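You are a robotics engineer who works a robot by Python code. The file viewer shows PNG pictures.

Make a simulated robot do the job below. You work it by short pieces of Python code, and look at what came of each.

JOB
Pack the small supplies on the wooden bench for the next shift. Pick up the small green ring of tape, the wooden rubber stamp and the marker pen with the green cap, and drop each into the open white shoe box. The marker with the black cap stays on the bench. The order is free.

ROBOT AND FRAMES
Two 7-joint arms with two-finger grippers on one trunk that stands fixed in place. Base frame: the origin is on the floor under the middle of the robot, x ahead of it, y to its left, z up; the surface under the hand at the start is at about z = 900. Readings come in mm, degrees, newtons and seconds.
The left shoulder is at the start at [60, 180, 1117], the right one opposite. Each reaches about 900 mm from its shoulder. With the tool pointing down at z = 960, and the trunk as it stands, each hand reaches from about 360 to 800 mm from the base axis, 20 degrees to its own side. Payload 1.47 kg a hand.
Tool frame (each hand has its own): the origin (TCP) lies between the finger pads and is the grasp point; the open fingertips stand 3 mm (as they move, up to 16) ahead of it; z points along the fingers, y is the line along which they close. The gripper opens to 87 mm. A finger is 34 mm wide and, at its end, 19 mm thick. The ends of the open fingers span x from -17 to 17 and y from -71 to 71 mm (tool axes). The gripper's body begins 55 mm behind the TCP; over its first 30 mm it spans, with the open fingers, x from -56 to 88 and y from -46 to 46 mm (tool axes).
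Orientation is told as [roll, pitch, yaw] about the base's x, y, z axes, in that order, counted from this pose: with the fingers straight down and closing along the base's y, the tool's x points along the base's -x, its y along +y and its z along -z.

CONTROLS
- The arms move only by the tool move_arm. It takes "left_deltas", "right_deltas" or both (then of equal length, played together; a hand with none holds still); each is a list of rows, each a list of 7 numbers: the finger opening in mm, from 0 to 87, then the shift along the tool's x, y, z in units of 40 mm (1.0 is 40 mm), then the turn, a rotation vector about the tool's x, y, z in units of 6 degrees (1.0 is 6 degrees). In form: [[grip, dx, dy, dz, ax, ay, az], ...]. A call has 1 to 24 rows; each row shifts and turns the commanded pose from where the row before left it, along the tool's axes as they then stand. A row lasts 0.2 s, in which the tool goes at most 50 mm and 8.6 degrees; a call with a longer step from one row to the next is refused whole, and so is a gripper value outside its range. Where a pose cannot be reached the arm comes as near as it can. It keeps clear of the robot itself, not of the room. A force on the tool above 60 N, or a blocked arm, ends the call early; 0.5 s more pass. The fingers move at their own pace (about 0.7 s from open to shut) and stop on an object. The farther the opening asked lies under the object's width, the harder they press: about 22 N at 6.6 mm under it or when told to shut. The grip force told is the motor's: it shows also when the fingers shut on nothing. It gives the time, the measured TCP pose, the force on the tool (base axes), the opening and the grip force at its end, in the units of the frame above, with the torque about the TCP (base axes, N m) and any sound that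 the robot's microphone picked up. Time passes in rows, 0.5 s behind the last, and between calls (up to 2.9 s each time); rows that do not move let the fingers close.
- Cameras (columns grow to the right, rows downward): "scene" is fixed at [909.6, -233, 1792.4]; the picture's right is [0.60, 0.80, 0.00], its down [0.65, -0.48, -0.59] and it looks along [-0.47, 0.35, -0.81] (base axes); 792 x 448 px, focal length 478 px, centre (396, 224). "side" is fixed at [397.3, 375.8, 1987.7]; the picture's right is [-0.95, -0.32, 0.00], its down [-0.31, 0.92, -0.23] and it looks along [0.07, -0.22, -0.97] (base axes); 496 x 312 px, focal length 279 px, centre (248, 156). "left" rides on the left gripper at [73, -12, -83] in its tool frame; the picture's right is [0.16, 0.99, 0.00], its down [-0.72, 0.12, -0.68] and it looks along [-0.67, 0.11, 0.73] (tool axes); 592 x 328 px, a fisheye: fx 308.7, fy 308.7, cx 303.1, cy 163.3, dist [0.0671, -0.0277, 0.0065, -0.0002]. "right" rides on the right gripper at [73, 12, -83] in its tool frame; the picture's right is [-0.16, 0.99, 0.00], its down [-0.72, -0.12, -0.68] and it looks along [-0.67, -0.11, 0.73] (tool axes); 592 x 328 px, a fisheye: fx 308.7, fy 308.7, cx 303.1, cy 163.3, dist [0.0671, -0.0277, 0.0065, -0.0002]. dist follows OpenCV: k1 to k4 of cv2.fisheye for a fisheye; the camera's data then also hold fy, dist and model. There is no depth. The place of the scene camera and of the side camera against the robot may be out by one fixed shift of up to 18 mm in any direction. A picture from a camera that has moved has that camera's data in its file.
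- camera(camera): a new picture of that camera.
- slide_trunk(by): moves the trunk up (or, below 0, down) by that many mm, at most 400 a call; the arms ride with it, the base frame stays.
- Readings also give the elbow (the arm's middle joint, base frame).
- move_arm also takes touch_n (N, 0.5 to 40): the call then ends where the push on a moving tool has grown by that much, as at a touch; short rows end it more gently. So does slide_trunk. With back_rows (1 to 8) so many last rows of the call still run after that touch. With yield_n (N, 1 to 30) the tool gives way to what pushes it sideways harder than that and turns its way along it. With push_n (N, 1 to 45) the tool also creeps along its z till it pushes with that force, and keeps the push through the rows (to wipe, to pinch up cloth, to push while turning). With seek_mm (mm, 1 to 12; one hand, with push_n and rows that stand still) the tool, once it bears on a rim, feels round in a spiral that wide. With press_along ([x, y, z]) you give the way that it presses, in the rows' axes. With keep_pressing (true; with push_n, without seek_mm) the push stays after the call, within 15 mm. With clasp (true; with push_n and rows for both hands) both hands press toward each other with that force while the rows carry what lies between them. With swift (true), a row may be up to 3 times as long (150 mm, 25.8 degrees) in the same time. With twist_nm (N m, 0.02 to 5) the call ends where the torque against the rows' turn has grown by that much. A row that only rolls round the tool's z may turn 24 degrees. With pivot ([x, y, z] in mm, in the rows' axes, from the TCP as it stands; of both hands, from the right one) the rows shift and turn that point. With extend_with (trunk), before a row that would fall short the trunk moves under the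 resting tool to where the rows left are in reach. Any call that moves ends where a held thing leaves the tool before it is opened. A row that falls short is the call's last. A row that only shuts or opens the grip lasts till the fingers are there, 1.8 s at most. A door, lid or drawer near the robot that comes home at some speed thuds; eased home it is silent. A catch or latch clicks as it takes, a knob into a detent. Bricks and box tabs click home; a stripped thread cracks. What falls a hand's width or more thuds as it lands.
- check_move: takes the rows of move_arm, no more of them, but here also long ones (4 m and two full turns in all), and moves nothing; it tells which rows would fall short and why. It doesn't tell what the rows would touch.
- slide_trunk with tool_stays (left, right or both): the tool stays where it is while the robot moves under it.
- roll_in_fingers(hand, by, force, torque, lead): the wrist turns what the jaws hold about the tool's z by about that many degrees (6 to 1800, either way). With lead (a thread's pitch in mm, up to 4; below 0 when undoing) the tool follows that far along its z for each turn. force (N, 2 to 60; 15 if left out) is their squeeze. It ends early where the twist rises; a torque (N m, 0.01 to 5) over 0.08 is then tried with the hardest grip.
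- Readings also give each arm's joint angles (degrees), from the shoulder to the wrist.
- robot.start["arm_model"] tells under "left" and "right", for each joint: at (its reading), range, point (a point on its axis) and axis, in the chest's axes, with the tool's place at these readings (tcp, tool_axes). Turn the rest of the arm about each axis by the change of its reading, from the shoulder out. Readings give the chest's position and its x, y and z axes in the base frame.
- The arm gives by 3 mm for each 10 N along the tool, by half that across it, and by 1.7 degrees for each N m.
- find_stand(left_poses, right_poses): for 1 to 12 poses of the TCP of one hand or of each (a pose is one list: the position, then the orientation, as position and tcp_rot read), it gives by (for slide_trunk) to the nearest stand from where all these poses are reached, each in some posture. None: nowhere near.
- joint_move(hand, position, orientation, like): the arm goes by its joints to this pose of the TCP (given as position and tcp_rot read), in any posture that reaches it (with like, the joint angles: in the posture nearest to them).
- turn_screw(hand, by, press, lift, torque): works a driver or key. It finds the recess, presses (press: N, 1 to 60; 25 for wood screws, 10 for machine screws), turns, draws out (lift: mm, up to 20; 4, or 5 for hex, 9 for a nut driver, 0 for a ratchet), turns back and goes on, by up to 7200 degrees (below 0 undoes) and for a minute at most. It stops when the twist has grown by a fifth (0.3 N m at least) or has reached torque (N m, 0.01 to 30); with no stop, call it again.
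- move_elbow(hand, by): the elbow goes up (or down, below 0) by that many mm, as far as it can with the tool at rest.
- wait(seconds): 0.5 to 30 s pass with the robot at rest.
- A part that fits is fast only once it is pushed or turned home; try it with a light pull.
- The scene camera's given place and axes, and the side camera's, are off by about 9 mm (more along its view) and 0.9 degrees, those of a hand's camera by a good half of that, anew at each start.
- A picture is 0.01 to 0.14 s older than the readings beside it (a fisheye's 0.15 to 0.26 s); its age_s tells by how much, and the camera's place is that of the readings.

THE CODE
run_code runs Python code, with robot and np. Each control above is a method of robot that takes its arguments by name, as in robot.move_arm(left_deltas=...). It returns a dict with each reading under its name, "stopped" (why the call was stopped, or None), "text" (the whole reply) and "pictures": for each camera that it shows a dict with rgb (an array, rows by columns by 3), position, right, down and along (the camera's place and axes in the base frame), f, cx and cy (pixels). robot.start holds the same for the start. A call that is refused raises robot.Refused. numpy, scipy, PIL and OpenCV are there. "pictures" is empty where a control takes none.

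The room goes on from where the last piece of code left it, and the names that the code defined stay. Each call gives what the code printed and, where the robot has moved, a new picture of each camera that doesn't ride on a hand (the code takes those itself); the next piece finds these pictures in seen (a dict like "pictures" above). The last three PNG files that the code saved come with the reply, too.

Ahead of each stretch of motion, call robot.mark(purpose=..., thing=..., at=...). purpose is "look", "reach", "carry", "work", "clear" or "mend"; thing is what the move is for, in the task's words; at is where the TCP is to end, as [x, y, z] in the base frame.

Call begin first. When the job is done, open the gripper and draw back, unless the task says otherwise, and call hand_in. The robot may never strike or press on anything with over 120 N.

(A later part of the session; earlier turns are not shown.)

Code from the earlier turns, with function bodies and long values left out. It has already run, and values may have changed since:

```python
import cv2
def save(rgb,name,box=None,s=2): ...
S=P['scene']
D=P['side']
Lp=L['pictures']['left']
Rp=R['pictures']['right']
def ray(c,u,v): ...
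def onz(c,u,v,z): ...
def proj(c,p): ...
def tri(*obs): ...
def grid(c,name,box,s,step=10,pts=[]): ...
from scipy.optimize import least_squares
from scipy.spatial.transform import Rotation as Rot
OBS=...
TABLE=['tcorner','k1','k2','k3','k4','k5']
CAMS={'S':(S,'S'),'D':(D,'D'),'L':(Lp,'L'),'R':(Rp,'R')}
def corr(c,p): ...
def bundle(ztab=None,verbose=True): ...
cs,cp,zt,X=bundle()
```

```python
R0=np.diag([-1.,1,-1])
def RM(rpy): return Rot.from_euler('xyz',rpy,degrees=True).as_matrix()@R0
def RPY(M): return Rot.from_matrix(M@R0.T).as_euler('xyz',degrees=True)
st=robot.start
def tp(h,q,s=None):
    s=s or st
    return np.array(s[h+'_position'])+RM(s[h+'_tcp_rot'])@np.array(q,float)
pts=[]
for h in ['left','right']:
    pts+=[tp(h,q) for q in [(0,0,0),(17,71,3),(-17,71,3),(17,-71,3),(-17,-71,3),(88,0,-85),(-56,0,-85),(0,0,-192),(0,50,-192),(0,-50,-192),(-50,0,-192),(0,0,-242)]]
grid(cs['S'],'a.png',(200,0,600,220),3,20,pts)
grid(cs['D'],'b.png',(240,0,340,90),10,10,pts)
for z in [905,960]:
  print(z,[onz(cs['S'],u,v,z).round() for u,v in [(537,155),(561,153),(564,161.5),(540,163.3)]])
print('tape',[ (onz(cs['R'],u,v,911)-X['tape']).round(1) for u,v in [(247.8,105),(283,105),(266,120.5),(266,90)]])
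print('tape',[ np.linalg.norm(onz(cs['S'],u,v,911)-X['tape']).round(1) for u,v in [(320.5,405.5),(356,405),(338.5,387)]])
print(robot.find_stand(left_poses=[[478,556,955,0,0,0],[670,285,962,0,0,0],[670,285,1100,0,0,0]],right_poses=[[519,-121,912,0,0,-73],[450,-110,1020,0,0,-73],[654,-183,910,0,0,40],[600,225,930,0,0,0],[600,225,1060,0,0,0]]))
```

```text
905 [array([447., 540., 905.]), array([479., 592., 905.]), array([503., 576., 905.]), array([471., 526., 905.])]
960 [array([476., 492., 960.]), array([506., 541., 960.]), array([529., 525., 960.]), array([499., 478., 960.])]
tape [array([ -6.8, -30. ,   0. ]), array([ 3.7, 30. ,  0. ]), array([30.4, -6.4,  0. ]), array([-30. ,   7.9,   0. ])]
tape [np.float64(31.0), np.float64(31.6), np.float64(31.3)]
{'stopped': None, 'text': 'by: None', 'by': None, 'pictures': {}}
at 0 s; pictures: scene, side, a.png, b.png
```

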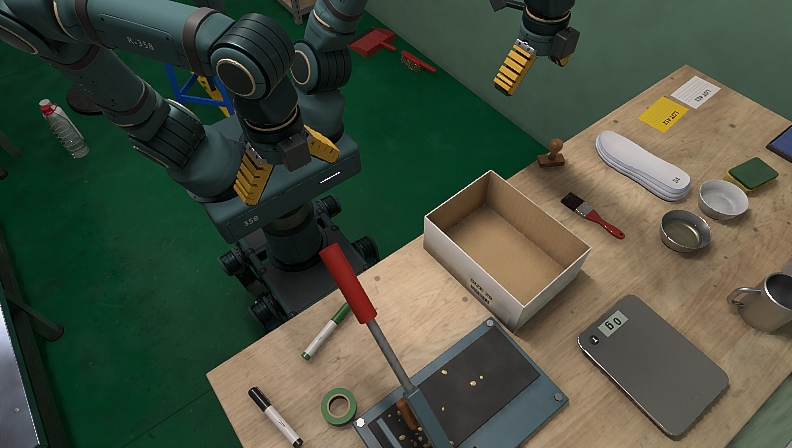

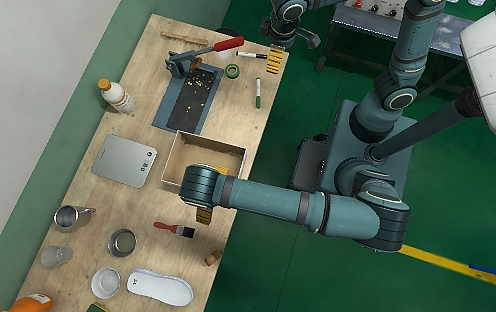

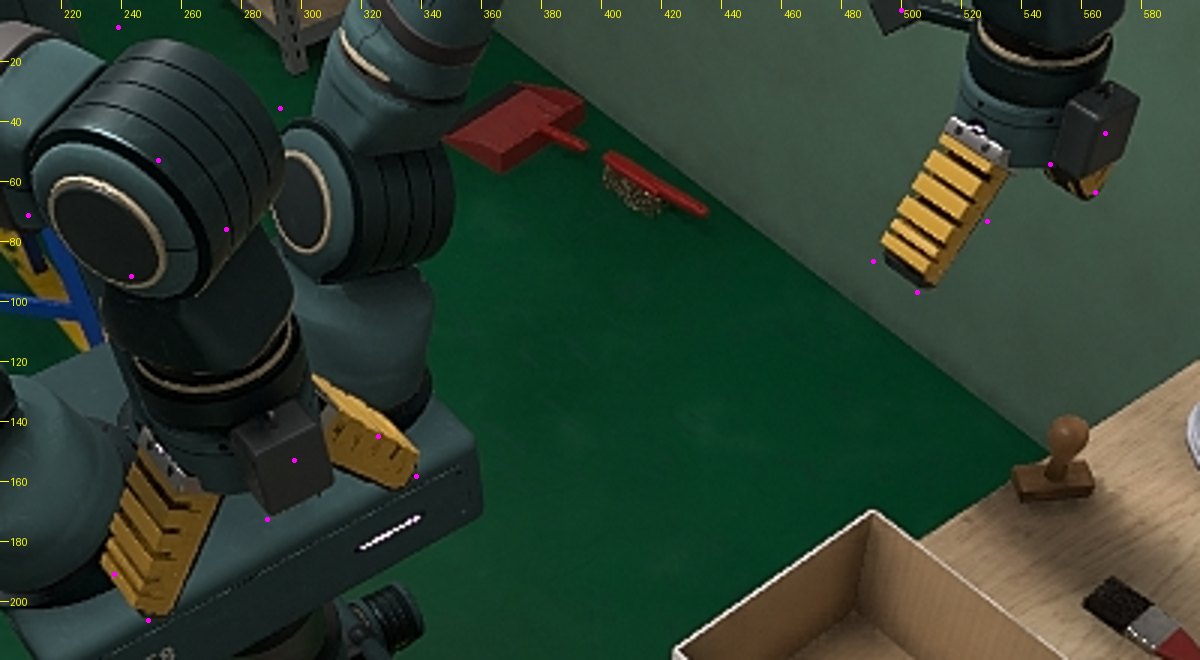

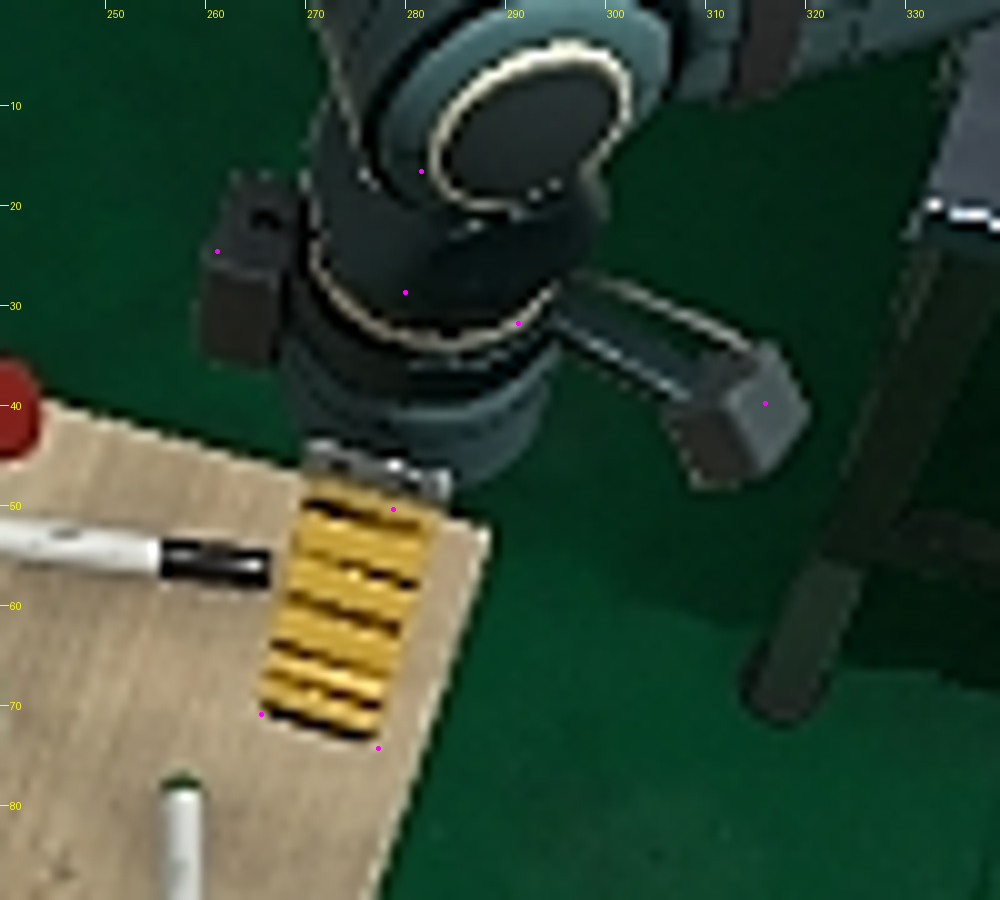

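```python
for p in [[478,556,955,0,0,0],[670,285,962,0,0,0],[670,285,1100,0,0,0]]:
    print('L',p,robot.find_stand(left_poses=[p])['text'])
for p in [[519,-121,912,0,0,-73],[450,-110,1020,0,0,-73],[654,-183,910,0,0,40],[600,225,930,0,0,0],[600,225,1060,0,0,0],[600,225,930,0,-15,30],[600,225,1060,0,-15,30],[560,220,930,0,0,-73],[560,220,1060,0,0,-73]]:
    print('R',p,robot.find_stand(right_poses=[p])['text'])
```

```text
L [478, 556, 955, 0, 0, 0] by: 0.0
L [670, 285, 962, 0, 0, 0] by: 0.0
L [670, 285, 1100, 0, 0, 0] by: 100.0
R [519, -121, 912, 0, 0, -73] by: 0.0
R [450, -110, 1020, 0, 0, -73] by: 0.0
R [654, -183, 910, 0, 0, 40] by: 0.0
R [600, 225, 930, 0, 0, 0] by: None
R [600, 225, 1060, 0, 0, 0] by: None
R [600, 225, 930, 0, -15, 30] by: 0.0
R [600, 225, 1060, 0, -15, 30] by: 100.0
R [560, 220, 930, 0, 0, -73] by: 0.0
R [560, 220, 1060, 0, 0, -73] by: 100.0
at 0 s; pictures: scene, side
```

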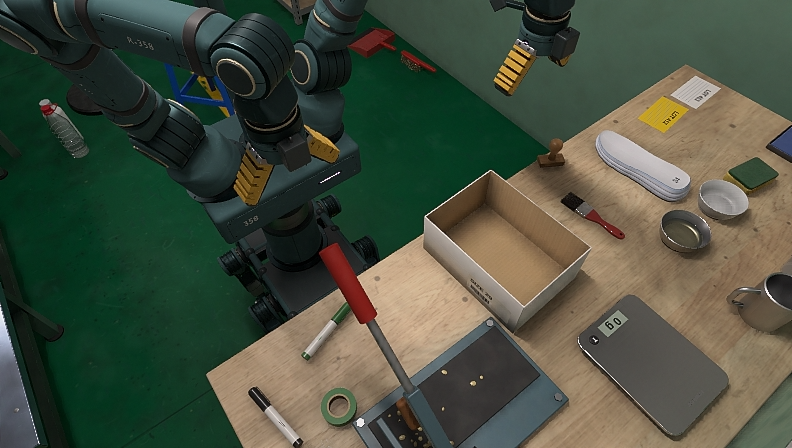

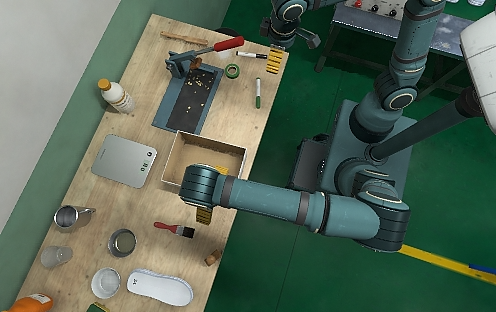

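```python
from scipy.interpolate import PchipInterpolator
from scipy.ndimage import gaussian_filter1d
from scipy.spatial.transform import Slerp
cur=dict(robot.start); GR={'left':87.,'right':87.}
def plan(h,wps,vmax=44,wmax=7.8,rnd=25,start=None,n=None,g0=None):
    """wps: (pos,rpy,grip). Polyline with rounded corners, eased speed. returns rows, poses"""
    p0,r0=(cur[h+'_position'],cur[h+'_tcp_rot']) if start is None else start
    Ps=np.array([p0]+[w[0] for w in wps],float);Rs=Rot.from_matrix([RM(r0)]+[RM(w[1]) for w in wps]);Gs=np.array([GR[h] if g0 is None else g0]+[w[2] for w in wps],float)
    seg=[max(np.linalg.norm(Ps[i+1]-Ps[i]),np.degrees((Rs[i].inv()*Rs[i+1]).magnitude())*vmax/wmax,1e-3) for i in range(len(wps))]
    s=np.r_[0,np.cumsum(seg)];N=600;t=np.linspace(0,s[-1],N)
    E=np.array([r0]+[w[1] for w in wps],float)
    Q=np.c_[[np.interp(t,s,a) for a in np.c_[Ps,E].T]].T
    if len(wps)>1 and rnd>0:
        Qe=np.r_[2*Q[0]-Q[:0:-1],Q,2*Q[-1]-Q[-2::-1]]
        Q=gaussian_filter1d(Qe,rnd/(s[-1]/N),axis=0,mode='nearest')[N-1:2*N-1]
    g=np.interp(t,s,Gs)
    Rq=Rot.from_euler('xyz',Q[:,3:],degrees=True)
    c=np.r_[0,np.cumsum(np.maximum(np.linalg.norm(np.diff(Q[:,:3],axis=0),axis=1)/vmax,np.degrees((Rq[:-1].inv()*Rq[1:]).magnitude())/wmax))]
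    def prof(n):
        w=np.ones(n)
        for i,a in enumerate([.4,.8]):
            if i<n: w[i]=min(w[i],a)
        for i,a in enumerate([.25,.55,.85]):
            if i<n: w[-1-i]=min(w[-1-i],a)
        return w
    if n is None:
        n=1
        while prof(n).sum()<c[-1]: n+=1
    w=prof(n);u=np.cumsum(w)/w.sum()*c[-1]
    rows=[];poses=[];pp=np.array(p0,float);Rp_=RM(r0)
    for x in u:
        q=np.array([np.interp(x,c,a) for a in Q.T]);Rn=RM(q[3:])
        rows.append([float(np.interp(x,c,g))]+list(map(float,Rp_.T@(q[:3]-pp)/40))+list(map(float,np.degrees(Rot.from_matrix(Rp_.T@Rn).as_rotvec())/6)))
        poses.append(q);pp=q[:3];Rp_=Rn
    return rows,np.array(poses)
def show(r,h):
    print('t',r.get('time'),'stopped',r['stopped'],{k[len(h)+1:]:v for k,v in r.items() if k.startswith(h+'_')},r.get('chest position'))
    for l in r['text'].splitlines():
        if not l.startswith(('left_','right_','time','chest','trunk')): print('  >',l)
def run(h,rows,**kw):
    r=robot.move_arm(**{h+'_deltas':rows},**kw);cur.update({k:v for k,v in r.items() if k!='pictures'});GR[h]=rows[-1][0];show(r,h);return r
def chk(h,rows): 
    t=robot.check_move(**{h+'_deltas':rows})['text'];print(len(rows),'rows:',t);return t
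def cam(n): return robot.camera(camera=n)['pictures'][n]
rows,poses=plan('left',[((478,556,1090),(0,0,0),64),((478,556,1020),(0,0,0),64)],rnd=30)
print(poses.round());t=chk('left',rows)
for p in [[650,280,962,0,0,0],[630,300,1100,0,0,0],[650,280,1060,0,0,0],[660,280,1030,0,0,0]]:
    print('L',p,robot.find_stand(left_poses=[p])['text'])
robot.mark(purpose='reach',thing='wooden rubber stamp',at=[478,556,955])
r=run('left',rows)
L1=cam('left');grid(corr(L1,cp['L']),'a.png',(0,0,592,328),2,20,[X['knob'],X['brush'],X['k4'],X['boxFL']])
```

```text
[[ 497.  365. 1254.    0.    0.   -0.]
 [ 495.  391. 1232.    0.    0.   -0.]
 [ 491.  423. 1205.    0.    0.   -0.]
 [ 488.  455. 1177.    0.    0.   -0.]
 [ 485.  487. 1149.    0.    0.   -0.]
 [ 482.  519. 1121.    0.    0.   -0.]
 [ 479.  546. 1089.    0.    0.   -0.]
 [ 478.  555. 1054.    0.    0.   -0.]
 [ 478.  556. 1031.    0.    0.   -0.]
 [ 478.  556. 1020.    0.    0.   -0.]]
10 rows: every row is in reach
L [650, 280, 962, 0, 0, 0] by: 0.0
L [630, 300, 1100, 0, 0, 0] by: 100.0
L [650, 280, 1060, 0, 0, 0] by: 100.0
L [660, 280, 1030, 0, 0, 0] by: 100.0
t 2.5 stopped None {'position': [476.1, 557.3, 1023.5], 'tcp_rot': [0.0, 0.2, -0.1], 'contact_force': [0.6, 0.3, 0.3], 'torque': [0.0, -0.03, -0.01], 'finger_gap': 65.5, 'grip_force': 3.2, 'joint angles': [31.1, 27.2, -9.5, 84.1, -13.4, 57.1, -32.9], 'elbow': [228.7, 385.8, 1368.9]} [29.4, -0.3, 1118.3]
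  > left joints allow a turn about the tool's z of: [150.0, -250.0]
at 2 s; pictures: scene, side, a.png
```

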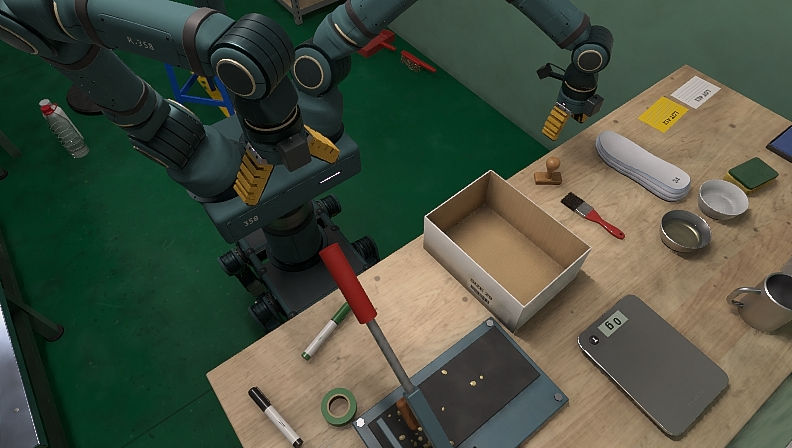

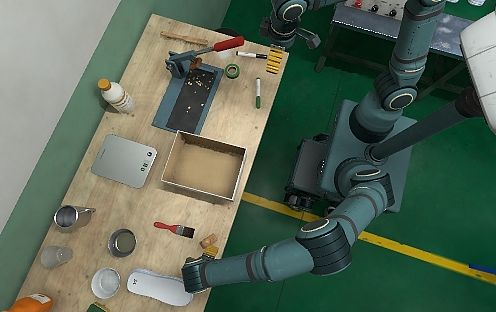

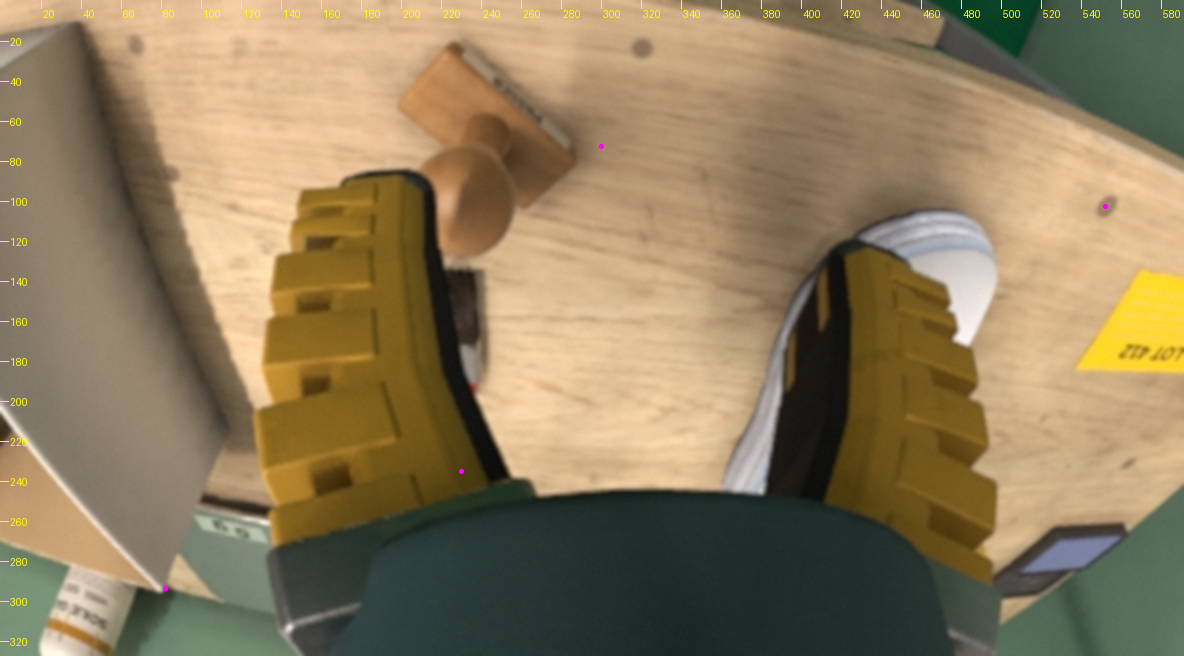

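```python
rr=robot.camera(camera='left');print(rr['text']);L1=rr['pictures']['left'];print(L1['position'])
S1=cam('scene');D1=cam('side')
def fix(c,k):
    c2=dict(cs[k]);c2['rgb']=c['rgb'];return c2
grid(corr(L1,cp['L']),'a.png',(170,0,340,150),6,10)
grid(fix(S1,'S'),'b.png',(520,95,600,195),10,5)
d=np.abs(cv2.GaussianBlur(S1['rgb'].astype(float),(5,5),0)-cv2.GaussianBlur(S['rgb'].astype(float),(5,5),0)).max(2)
save(np.clip(d*4,0,255),'c.png',None,1.5)
```

```text
taken
[ 402.8  547.  1106.6]
at 2 s; pictures: a.png, b.png, c.png
```

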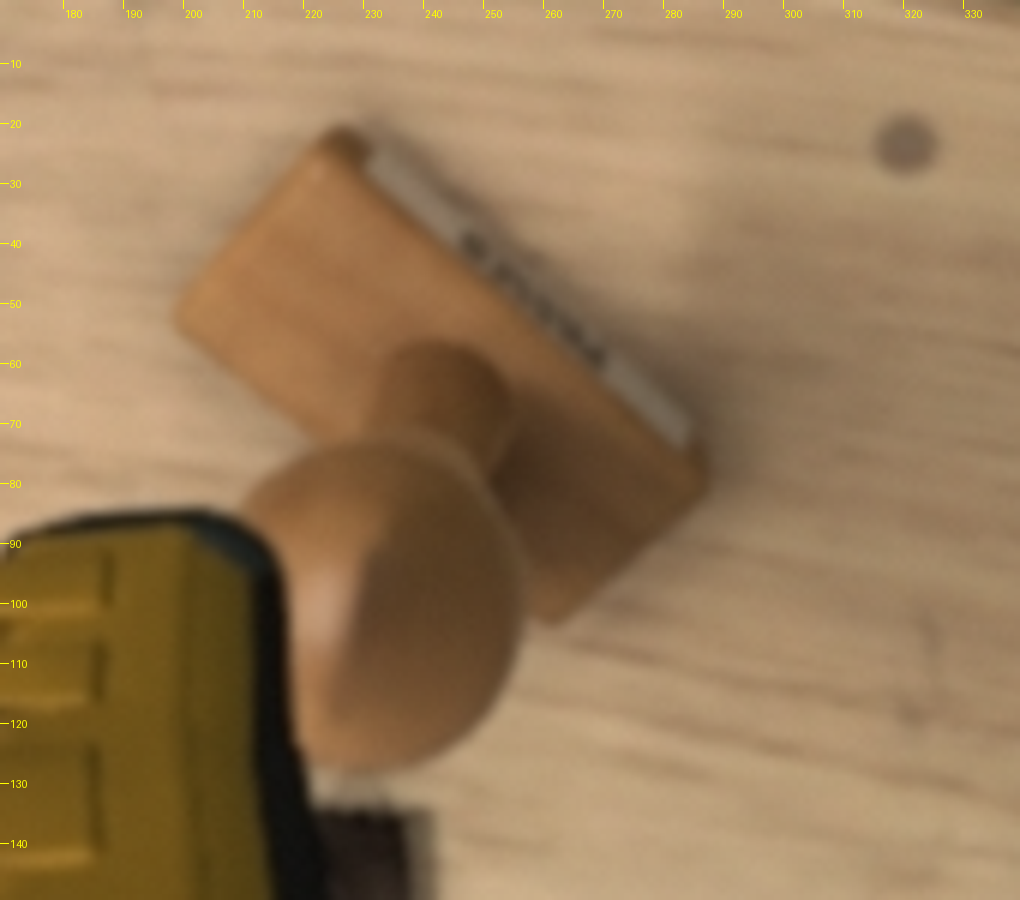

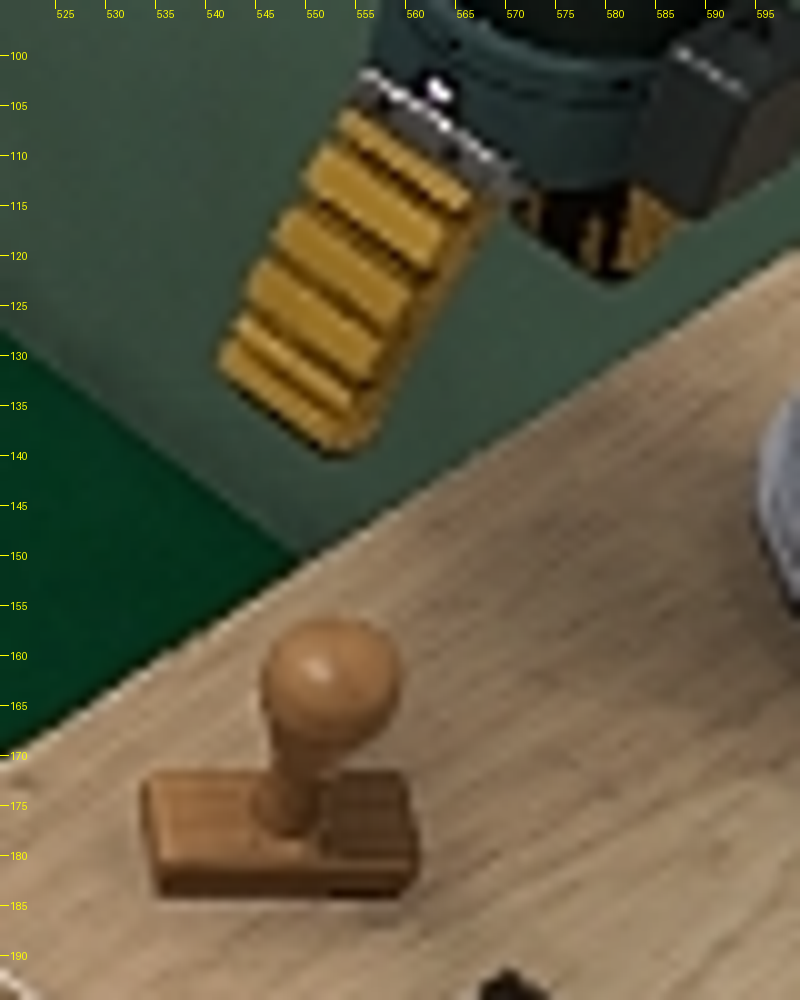

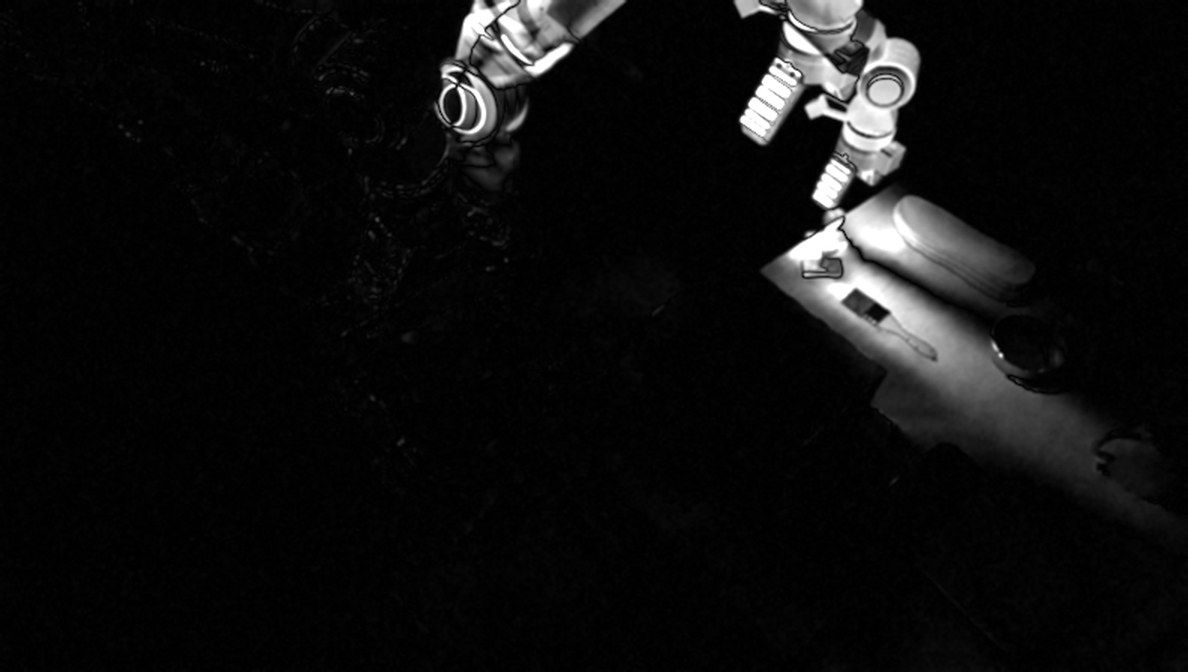

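```python
CAMS['L1']=(L1,'L')
OBS['knob2']={'L1':(230,101),'S':(552.6,162.7)}
OBS['sb1']={'L1':(223,24),'S':(533.5,171.8)}
OBS['sb2']={'L1':(197.7,52),'S':(535.5,180.5)}
OBS['sb3']={'L1':(262,104),'S':(561.5,180.3)}
OBS['sb4']={'L1':(288,80),'S':(559.3,171.5)}
OBS['k4']['L1']=(552.7,102.7);OBS['boxFL']['L1']=(80.5,295);OBS['k5']['L1']=(563.5,231.5)
cs,cp,zt,X=bundle()
print(tri((cs['L1'],230,101),(cs['S'],552.6,162.7)))
print(np.linalg.norm(X['knob2']-cs['L1']['position'])*54/312)
```

```text
cost 17.77663237044407 zt 895.0987826901745 sh [-2.5  6.  -7.9]
S [ 0.44  3.82  6.95 -0.21 -0.48  1.13]
D [ 0.57  5.31 -1.5  -0.51 -0.12  0.56]
L [-2.31  2.22 -1.29 -0.4   0.21 -0.24]
R [ 1.13 -1.09 -0.05  0.04 -0.12  0.04]
tcorner [ 449.3 -345.9  895.1] {'D': 0.5, 'S': 0.3, 'R': 0.3}
tape [ 652.7 -180.7  912.3] {'D': 0.2, 'S': 0.2, 'R': 0.4, 'L': 0.5}
gj [ 512.5 -101.2  906.9] {'D': 0.7, 'S': 0.5, 'R': 0.3}
gt [ 535.9 -177.   906.3] {'D': 0.6, 'S': 0.3, 'R': 0.2}
ge [499.7 -55.3 898.8] {'D': 0.4, 'R': 0.1}
bj [ 579.5 -282.1  906.9] {'D': 0.4, 'S': 0.3, 'R': 0.3}
bt [ 656.5 -268.5  907.8] {'D': 0.3, 'S': 0.3, 'R': 0.3}
cA [719.9   4.9 910.6] {'D': 0.2, 'S': 0.0, 'R': 0.1, 'L': 0.1}
cB [766.9  32.7 910.4] {'D': 0.3, 'S': 0.1, 'R': 0.1}
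cC [768.1  52.  910.5] {'D': 0.1, 'S': 0.1, 'R': 0.1}
cD [767.6 -38.6 910.7] {'D': 0.1, 'S': 0.1, 'R': 0.2, 'L': 0.1}
k1 [480.4  26.1 895.1] {'D': 0.3, 'S': 0.1}
k2 [ 574.5 -133.1  895.1] {'D': 0.2, 'S': 0.1, 'R': 0.1, 'L': 0.2}
k3 [628.6 139.1 895.1] {'S': 0.2, 'R': 0.2}
bolt1 [ 699.  -166.   911.1] {'S': 0.1, 'R': 0.1}
platec [ 690.1 -177.   903.6] {'S': 0.4, 'R': 0.5, 'D': 0.0, 'L': 0.7}
htip [ 576.8  -99.9 1251.4] {'D': 0.3, 'S': 0.1}
hbase [ 660.6 -100.3 1181.2] {'D': 1.0, 'S': 0.4}
rodbase [ 752.4 -100.2 1102.5] {'D': 0.1, 'S': 0.0}
boxNR [ 481.2  150.3 1011.5] {'D': 0.3, 'S': 0.2, 'R': 0.2}
boxFR [ 739.2  162.4 1012. ] {'D': 0.0, 'S': 0.0}
boxFL [ 729.4  351.7 1010.5] {'D': 0.2, 'S': 0.6, 'R': 0.4, 'L': 0.8, 'L1': 0.9}
knob [479.  555.8 957.9] {'D': 0.3, 'S': 0.2, 'L': 0.2}
brush [723.  508.3 906.7] {'S': 0.2, 'L': 0.1, 'D': 0.2}
btn [846.2 265.4 914. ] {'S': 0.0, 'L': 0.0, 'D': 0.1}
k4 [484.3 802.5 895.1] {'S': 0.4, 'L': 0.2, 'L1': 0.8}
k5 [ 682.7 1026.3  895.1] {'S': 0.1, 'L': 0.1, 'L1': 0.6}
knob2 [508.9 516.  946.7] {'L1': 0.2, 'S': 0.2}
sb1 [477.1 500.3 897.8] {'L1': 0.0, 'S': 0.0}
sb2 [500.  482.2 899.3] {'L1': 0.1, 'S': 0.1}
sb3 [538.5 533.1 899.1] {'L1': 0.8, 'S': 0.6}
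sb4 [515.2 551.1 897.5] {'L1': 0.4, 'S': 0.3}
(array([508.8, 515.9, 946.6]), [0.3, 0.3])
33.835773210090714
at 2 s; pictures: none, as the robot has not moved
```

```python
c=cs['L1']
q=[onz(c,320,23.5,zt),onz(c,67.5,22,zt),onz(c,85,86,zt),onz(c,38,11,zt),onz(c,113,217,zt),onz(c,241,134,zt+10)]
print(np.round(q))
print(onz(cs['L'],312,7,zt),onz(cs['L'],399,47,zt+10))
e=[onz(c,u,v,zt) for u,v in [(345,2),(420,19),(500,48),(590,85)]];print(np.round(e))
print(np.round([onz(cs['S'],u,v,zt) for u,v in [(520,171.5),(550,150.5),(599,119.5),(300,313)]]))
grid(fix(S1,'S'),'b.png',(470,110,630,230),7,10,q+e+[X['k4']])
grid(fix(D1,'D'),'a.png',(170,190,250,270),12,10,q+[X['knob2']])
grid(c,'c.png',(0,0,592,328),2,20,[X['k4'],X['k5'],X['boxFL']])
```

```text
[[468. 567. 895.]
 [480. 368. 895.]
 [540. 372. 895.]
 [469. 337. 895.]
 [737. 346. 895.]
 [567. 519. 905.]]
[542.66722198 371.08106622 895.09878269] [574.48341694 513.0660307  905.09878269]
[[450. 581. 895.]
 [450. 636. 895.]
 [452. 711. 895.]
 [452. 839. 895.]]
[[ 455.  477.  895.]
 [ 452.  588.  895.]
 [ 454.  775.  895.]
 [ 451. -143.  895.]]
at 2 s; pictures: b.png, a.png, c.png
```

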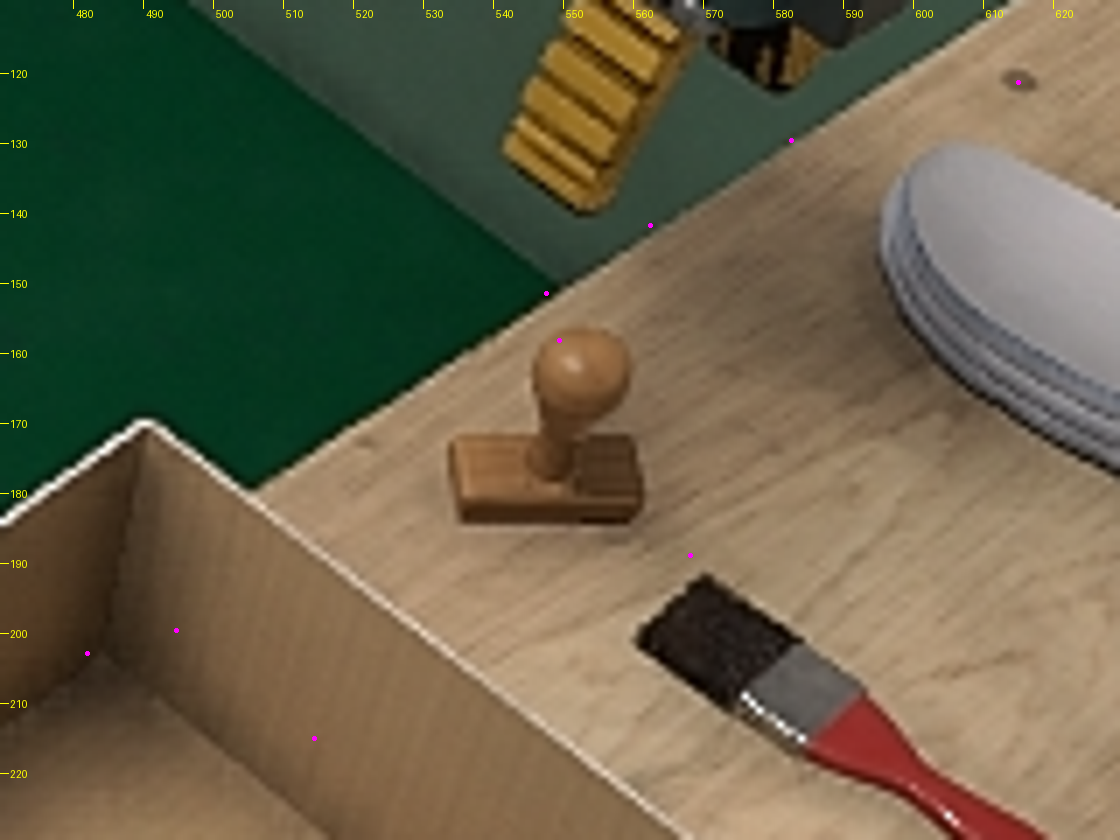

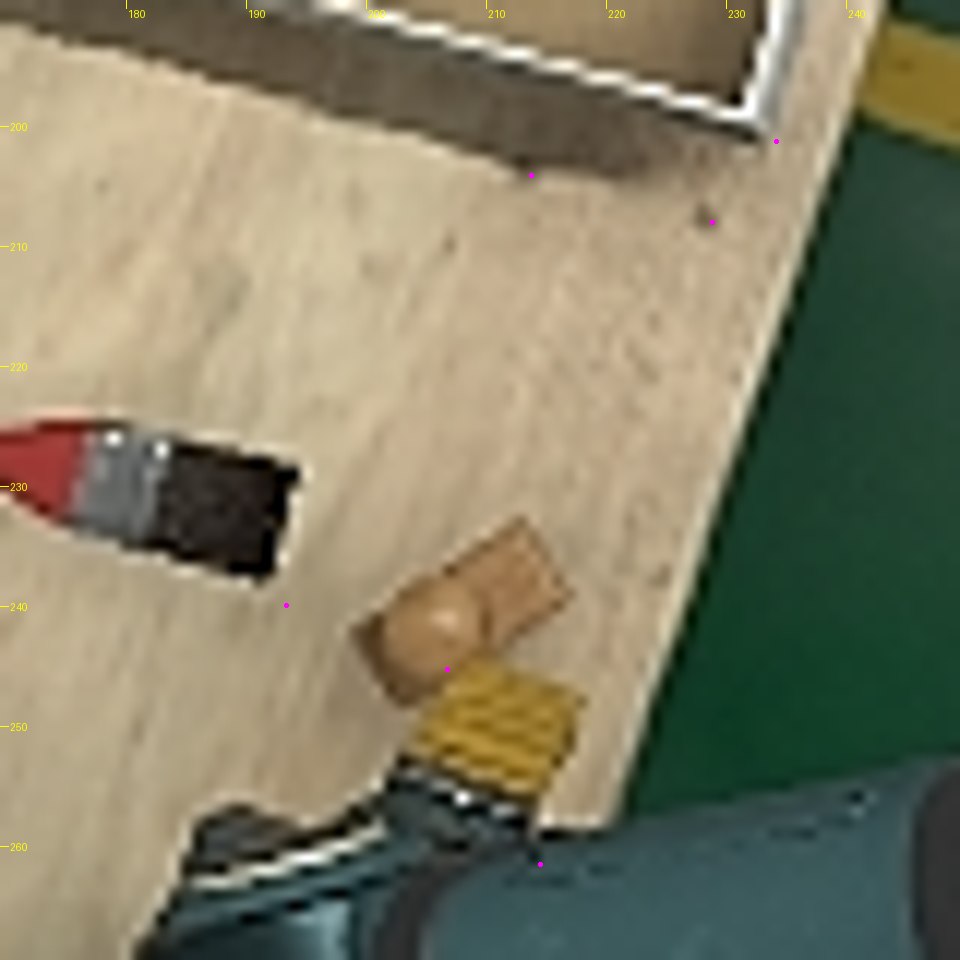

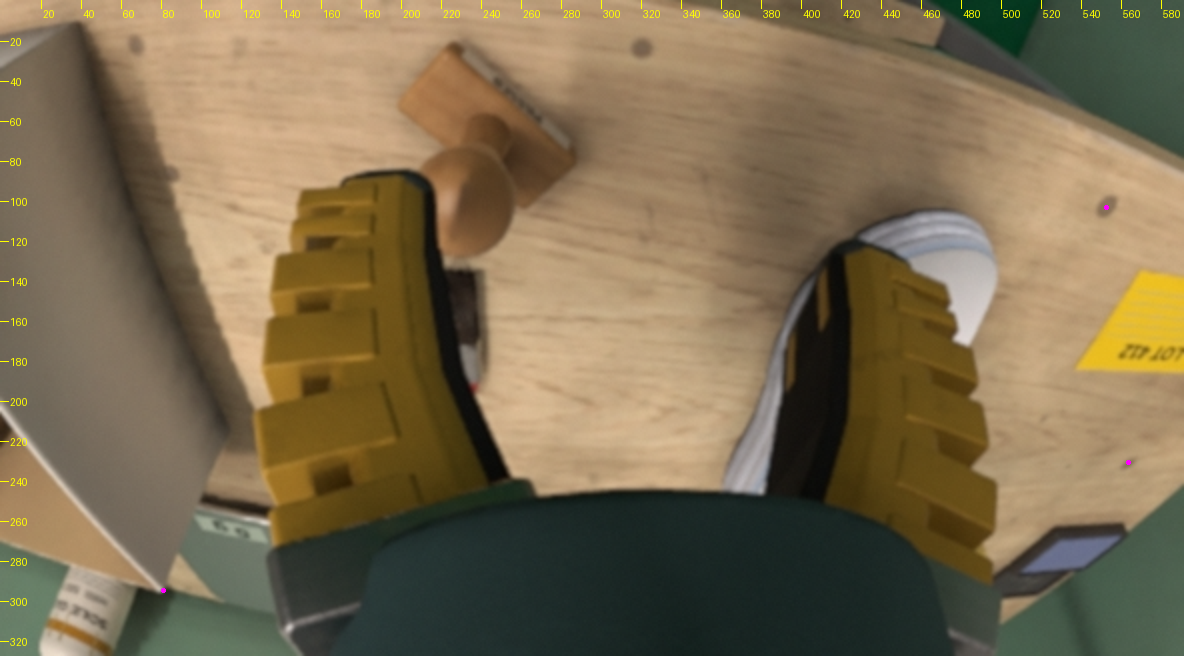

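```python
OBS['knob2']['D']=(205.7,242.3)
OBS['sb1']['D']=(217.3,239);OBS['sb2']['D']=(213,232.5);OBS['sb3']['D']=(198.5,242);OBS['sb4']['D']=(203,248.7)
OBS['k6']={'L1':(67.5,22),'D':(228.3,207.6)}
OBS['k7']={'L1':(85,86),'D':(213.3,204),'L':(312,7)}
OBS['bris']={'L1':(241.5,134),'D':(191.8,237.8),'L':(399,47),'S':(570.2,191.3)}
OBS['boxNL']={'S':(490.5,169.9),'D':(232.3,199.3)}
TABLE+=['k6','k7']
def bundle(ztab=None,verbose=True,fs=0.01,pp=1.0):
    names=list(OBS);G=['S','D','L','R'];H=[k for k in CAMS if k not in 'SD']
    X0=np.array([tri(*[(CAMS[k][0],*uv) for k,uv in OBS[n].items()])[0] for n in names])
    m=32+6*len(H)
    def f(x):
        cp={g:x[6*i:6*i+6] for i,g in enumerate(G)};sh=x[24:27];zt=x[27];F=dict(zip(G,x[28:32]));hp=dict(zip(H,x[32:m].reshape(-1,6)));X=x[m:].reshape(-1,3)
        cs={}
        for k,(c,g) in CAMS.items():
            cs[k]=corr(c,cp[g]+(hp[k] if k in hp else 0))
            cs[k]['f']=c['f']*(1+F[g]/100)
            if 'fy' in c: cs[k]['fy']=cs[k]['f']
            if g in 'SD': cs[k]['position']=cs[k]['position']+sh
        r=[]
        for n,p in zip(names,X):
            for k,uv in OBS[n].items(): r+=list((proj(cs[k],p)-uv)/(0.5 if k in 'SDLR' else 1.0))
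            if n in TABLE: r.append((p[2]-zt)/0.5)
        for g in G:
            r+=list(cp[g][:3]/(8 if g in 'SD' else 3))+list(cp[g][3:]/(0.6 if g in 'SD' else 0.35))+[F[g]/100/fs]
        for k in H: r+=list(hp[k][:3]/pp)+list(hp[k][3:]/(0.15*pp))
        r+=list(sh/8); r.append((zt-900)/8 if ztab is None else (zt-ztab)/0.7)
        f.o=(cs,cp,sh,zt,dict(zip(names,X)),F,hp)
        return np.array(r)
    x0=np.r_[np.zeros(27),900,np.zeros(m-28),X0.ravel()]
    s=least_squares(f,x0,loss='soft_l1',f_scale=2,max_nfev=40);f(s.x)
    cs,cp,sh,zt,X,F,hp=f.o
    print('cost',s.cost,'zt',zt,'sh',sh.round(1));[print(g,cp[g].round(2),round(F[g],2)) for g in G];[print(' ',k,hp[k].round(2)) for k in H]
    if verbose:
        for n in names: print(n,X[n].round(1),{k:round(float(np.linalg.norm(proj(cs[k],X[n])-uv)),1) for k,uv in OBS[n].items()})
    return cs,cp,zt,X
cs,cp,zt,X=bundle()
```

```text
cost 66.66173470002587 zt 890.5929059047278 sh [-1.3  5.  -3.6]
S [ 2.23  2.98  7.26 -0.5  -0.57  1.02] -0.04
D [ 0.71  1.55 -4.21 -0.94 -0.01  0.18] -0.66
L [-1.12  2.62 -1.   -0.09  0.38 -0.35] 0.32
R [ 0.08 -1.29 -0.2   0.04 -0.08 -0.1 ] 0.1
  L [ 0.9   0.36 -1.1  -0.06 -0.06 -0.01]
  R [ 0.01 -0.14 -0.02  0.01 -0.01 -0.02]
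  L1 [-1.07 -0.09  0.94  0.04  0.13 -0.05]
tcorner [ 450.3 -350.2  890.5] {'D': 0.5, 'S': 0.4, 'R': 0.2}
tape [ 655.3 -182.8  907.3] {'D': 0.1, 'S': 0.1, 'R': 0.4, 'L': 0.3}
gj [ 513.4 -103.1  901.6] {'D': 0.8, 'S': 0.5, 'R': 0.2}
gt [ 537.3 -179.5  901.3] {'D': 0.6, 'S': 0.3, 'R': 0.2}
ge [499.8 -56.7 895.8] {'D': 0.6, 'R': 0.2}
bj [ 581.5 -285.5  902.3] {'D': 0.3, 'S': 0.3, 'R': 0.3}
bt [ 659.3 -271.5  903.2] {'D': 0.3, 'S': 0.3, 'R': 0.3}
cA [722.6   4.8 905.4] {'D': 0.3, 'S': 0.0, 'R': 0.1, 'L': 0.1}
cB [770.  33. 905.] {'D': 0.4, 'S': 0.1, 'R': 0.0}
cC [771.2  52.5 905.1] {'D': 0.1, 'S': 0.0, 'R': 0.1}
cD [770.9 -38.9 905.3] {'D': 0.1, 'S': 0.1, 'R': 0.2, 'L': 0.1}
k1 [481.1  25.  890.6] {'D': 0.4, 'S': 0.2}
k2 [ 576.2 -135.   890.5] {'D': 0.2, 'S': 0.3, 'R': 0.2, 'L': 0.2}
k3 [630.1 139.6 890.5] {'S': 0.3, 'R': 0.3}
bolt1 [ 701.9 -167.9  906.3] {'S': 0.1, 'R': 0.1}
platec [ 693.  -179.   898.5] {'S': 0.5, 'R': 0.5, 'D': 0.1, 'L': 0.9}
htip [ 579.4 -101.3 1253.4] {'D': 0.5, 'S': 0.2}
hbase [ 663.2 -101.4 1182. ] {'D': 1.0, 'S': 0.3}
rodbase [ 755.5 -101.  1101.9] {'D': 0.1, 'S': 0.0}
boxNR [ 481.2  150.8 1007.4] {'D': 0.5, 'S': 0.0, 'R': 0.1}
boxFR [ 741.5  164.  1007.8] {'D': 0.2, 'S': 0.1}
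boxFL [ 731.2  354.7 1006.3] {'D': 0.4, 'S': 0.5, 'R': 0.3, 'L': 0.8, 'L1': 1.4}
knob [477.8 562.3 949.4] {'D': 1.1, 'S': 0.6, 'L': 0.6}
brush [724.7 513.7 899.6] {'S': 0.1, 'L': 0.4, 'D': 0.7}
btn [849.4 268.4 907.9] {'S': 0.0, 'L': 0.2, 'D': 0.5}
k4 [483.5 806.8 890.5] {'S': 0.3, 'L': 0.5, 'L1': 0.6}
k5 [ 682.5 1031.4  890.6] {'S': 0.5, 'L': 0.6, 'L1': 0.7}
knob2 [510.7 516.6 943.3] {'L1': 0.5, 'S': 0.4, 'D': 1.0}
sb1 [478.5 500.4 893.9] {'L1': 0.5, 'S': 0.2, 'D': 1.5}
sb2 [501.7 482.4 895.4] {'L1': 0.5, 'S': 0.3, 'D': 1.4}
sb3 [540.4 533.8 895.2] {'L1': 1.2, 'S': 0.7, 'D': 2.0}
sb4 [516.7 551.9 893.5] {'L1': 0.9, 'S': 0.4, 'D': 2.1}
k6 [482.  367.9 890.8] {'L1': 0.9, 'D': 1.1}
k7 [542.2 373.3 890.8] {'L1': 1.5, 'D': 1.0, 'L': 0.1}
bris [575.  519.8 895.6] {'L1': 1.4, 'D': 0.5, 'L': 0.8, 'S': 1.0}
boxNL [ 469.6  342.7 1002.7] {'S': 0.4, 'D': 0.8}
at 2 s; pictures: none, as the robot has not moved
```

```python
L2=cam('left');S2=cam('scene');D2=cam('side')
print(L1['age_s'],L2['age_s'],S1['age_s'],S2['age_s'],L1['position'],L2['position'],L2['along'],S2['position'],S2['along'],D2['position'])
save(np.hstack([L1['rgb'][0:150,170:340],L2['rgb'][0:150,170:340]]),'a.png',None,4)
save(np.hstack([S['rgb'][120:200,520:600],S1['rgb'][120:200,520:600],S2['rgb'][120:200,520:600]]),'b.png',None,6)
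```

```text
0.231 0.231 0.102 0.102 [ 402.8  547.  1106.6] [ 402.8  547.  1106.6] [ 0.6699  0.1054 -0.7348] [ 909.6 -233.  1792.4] [-0.47    0.3485 -0.8109] [ 397.3  375.8 1987.7]
at 2 s; pictures: a.png, b.png
```

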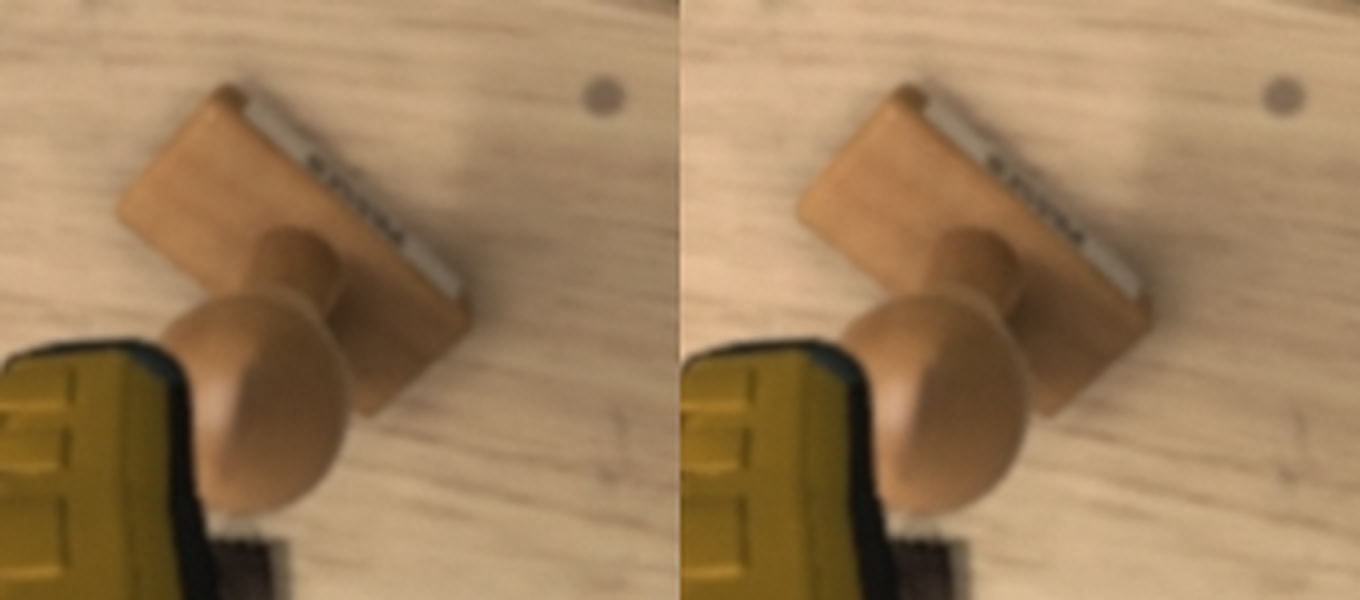

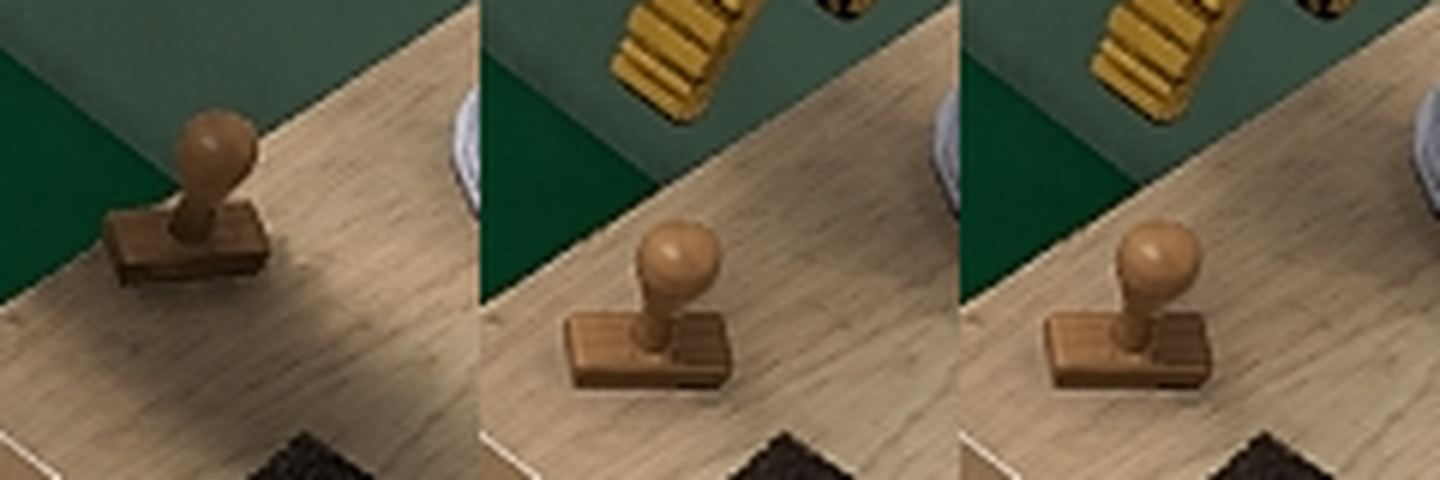

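```python
r=robot.wait(seconds=0.5);cur.update({k:v for k,v in r.items() if k!='pictures'});show(r,'left')
L2=cam('left');S2=cam('scene');D2=cam('side')
print(L2['age_s'],L2['position'])
grid(L2,'a.png',(130,0,340,170),5,10)
save(np.hstack([S1['rgb'][120:200,520:600],S2['rgb'][120:200,520:600]]),'b.png',None,6)
grid(L2,'c.png',(0,0,592,328),2,20)
```

```text
t 3.0 stopped None {'position': [476.3, 557.3, 1023.8], 'tcp_rot': [0.0, 0.1, -0.1], 'contact_force': [0.7, 0.4, -0.6], 'mean force': [-0.13, -0.15, -0.11], 'torque': [0.0, -0.01, -0.01], 'finger_gap': 65.5, 'grip_force': 3.2, 'joint angles': [31.0, 27.2, -9.5, 84.1, -13.5, 57.0, -32.9], 'elbow': [228.9, 387.8, 1367.2]} [29.5, -0.2, 1118.3]
0.242 [ 403.   546.9 1106.8]
at 3 s; pictures: scene, side, a.png, b.png, c.png
```

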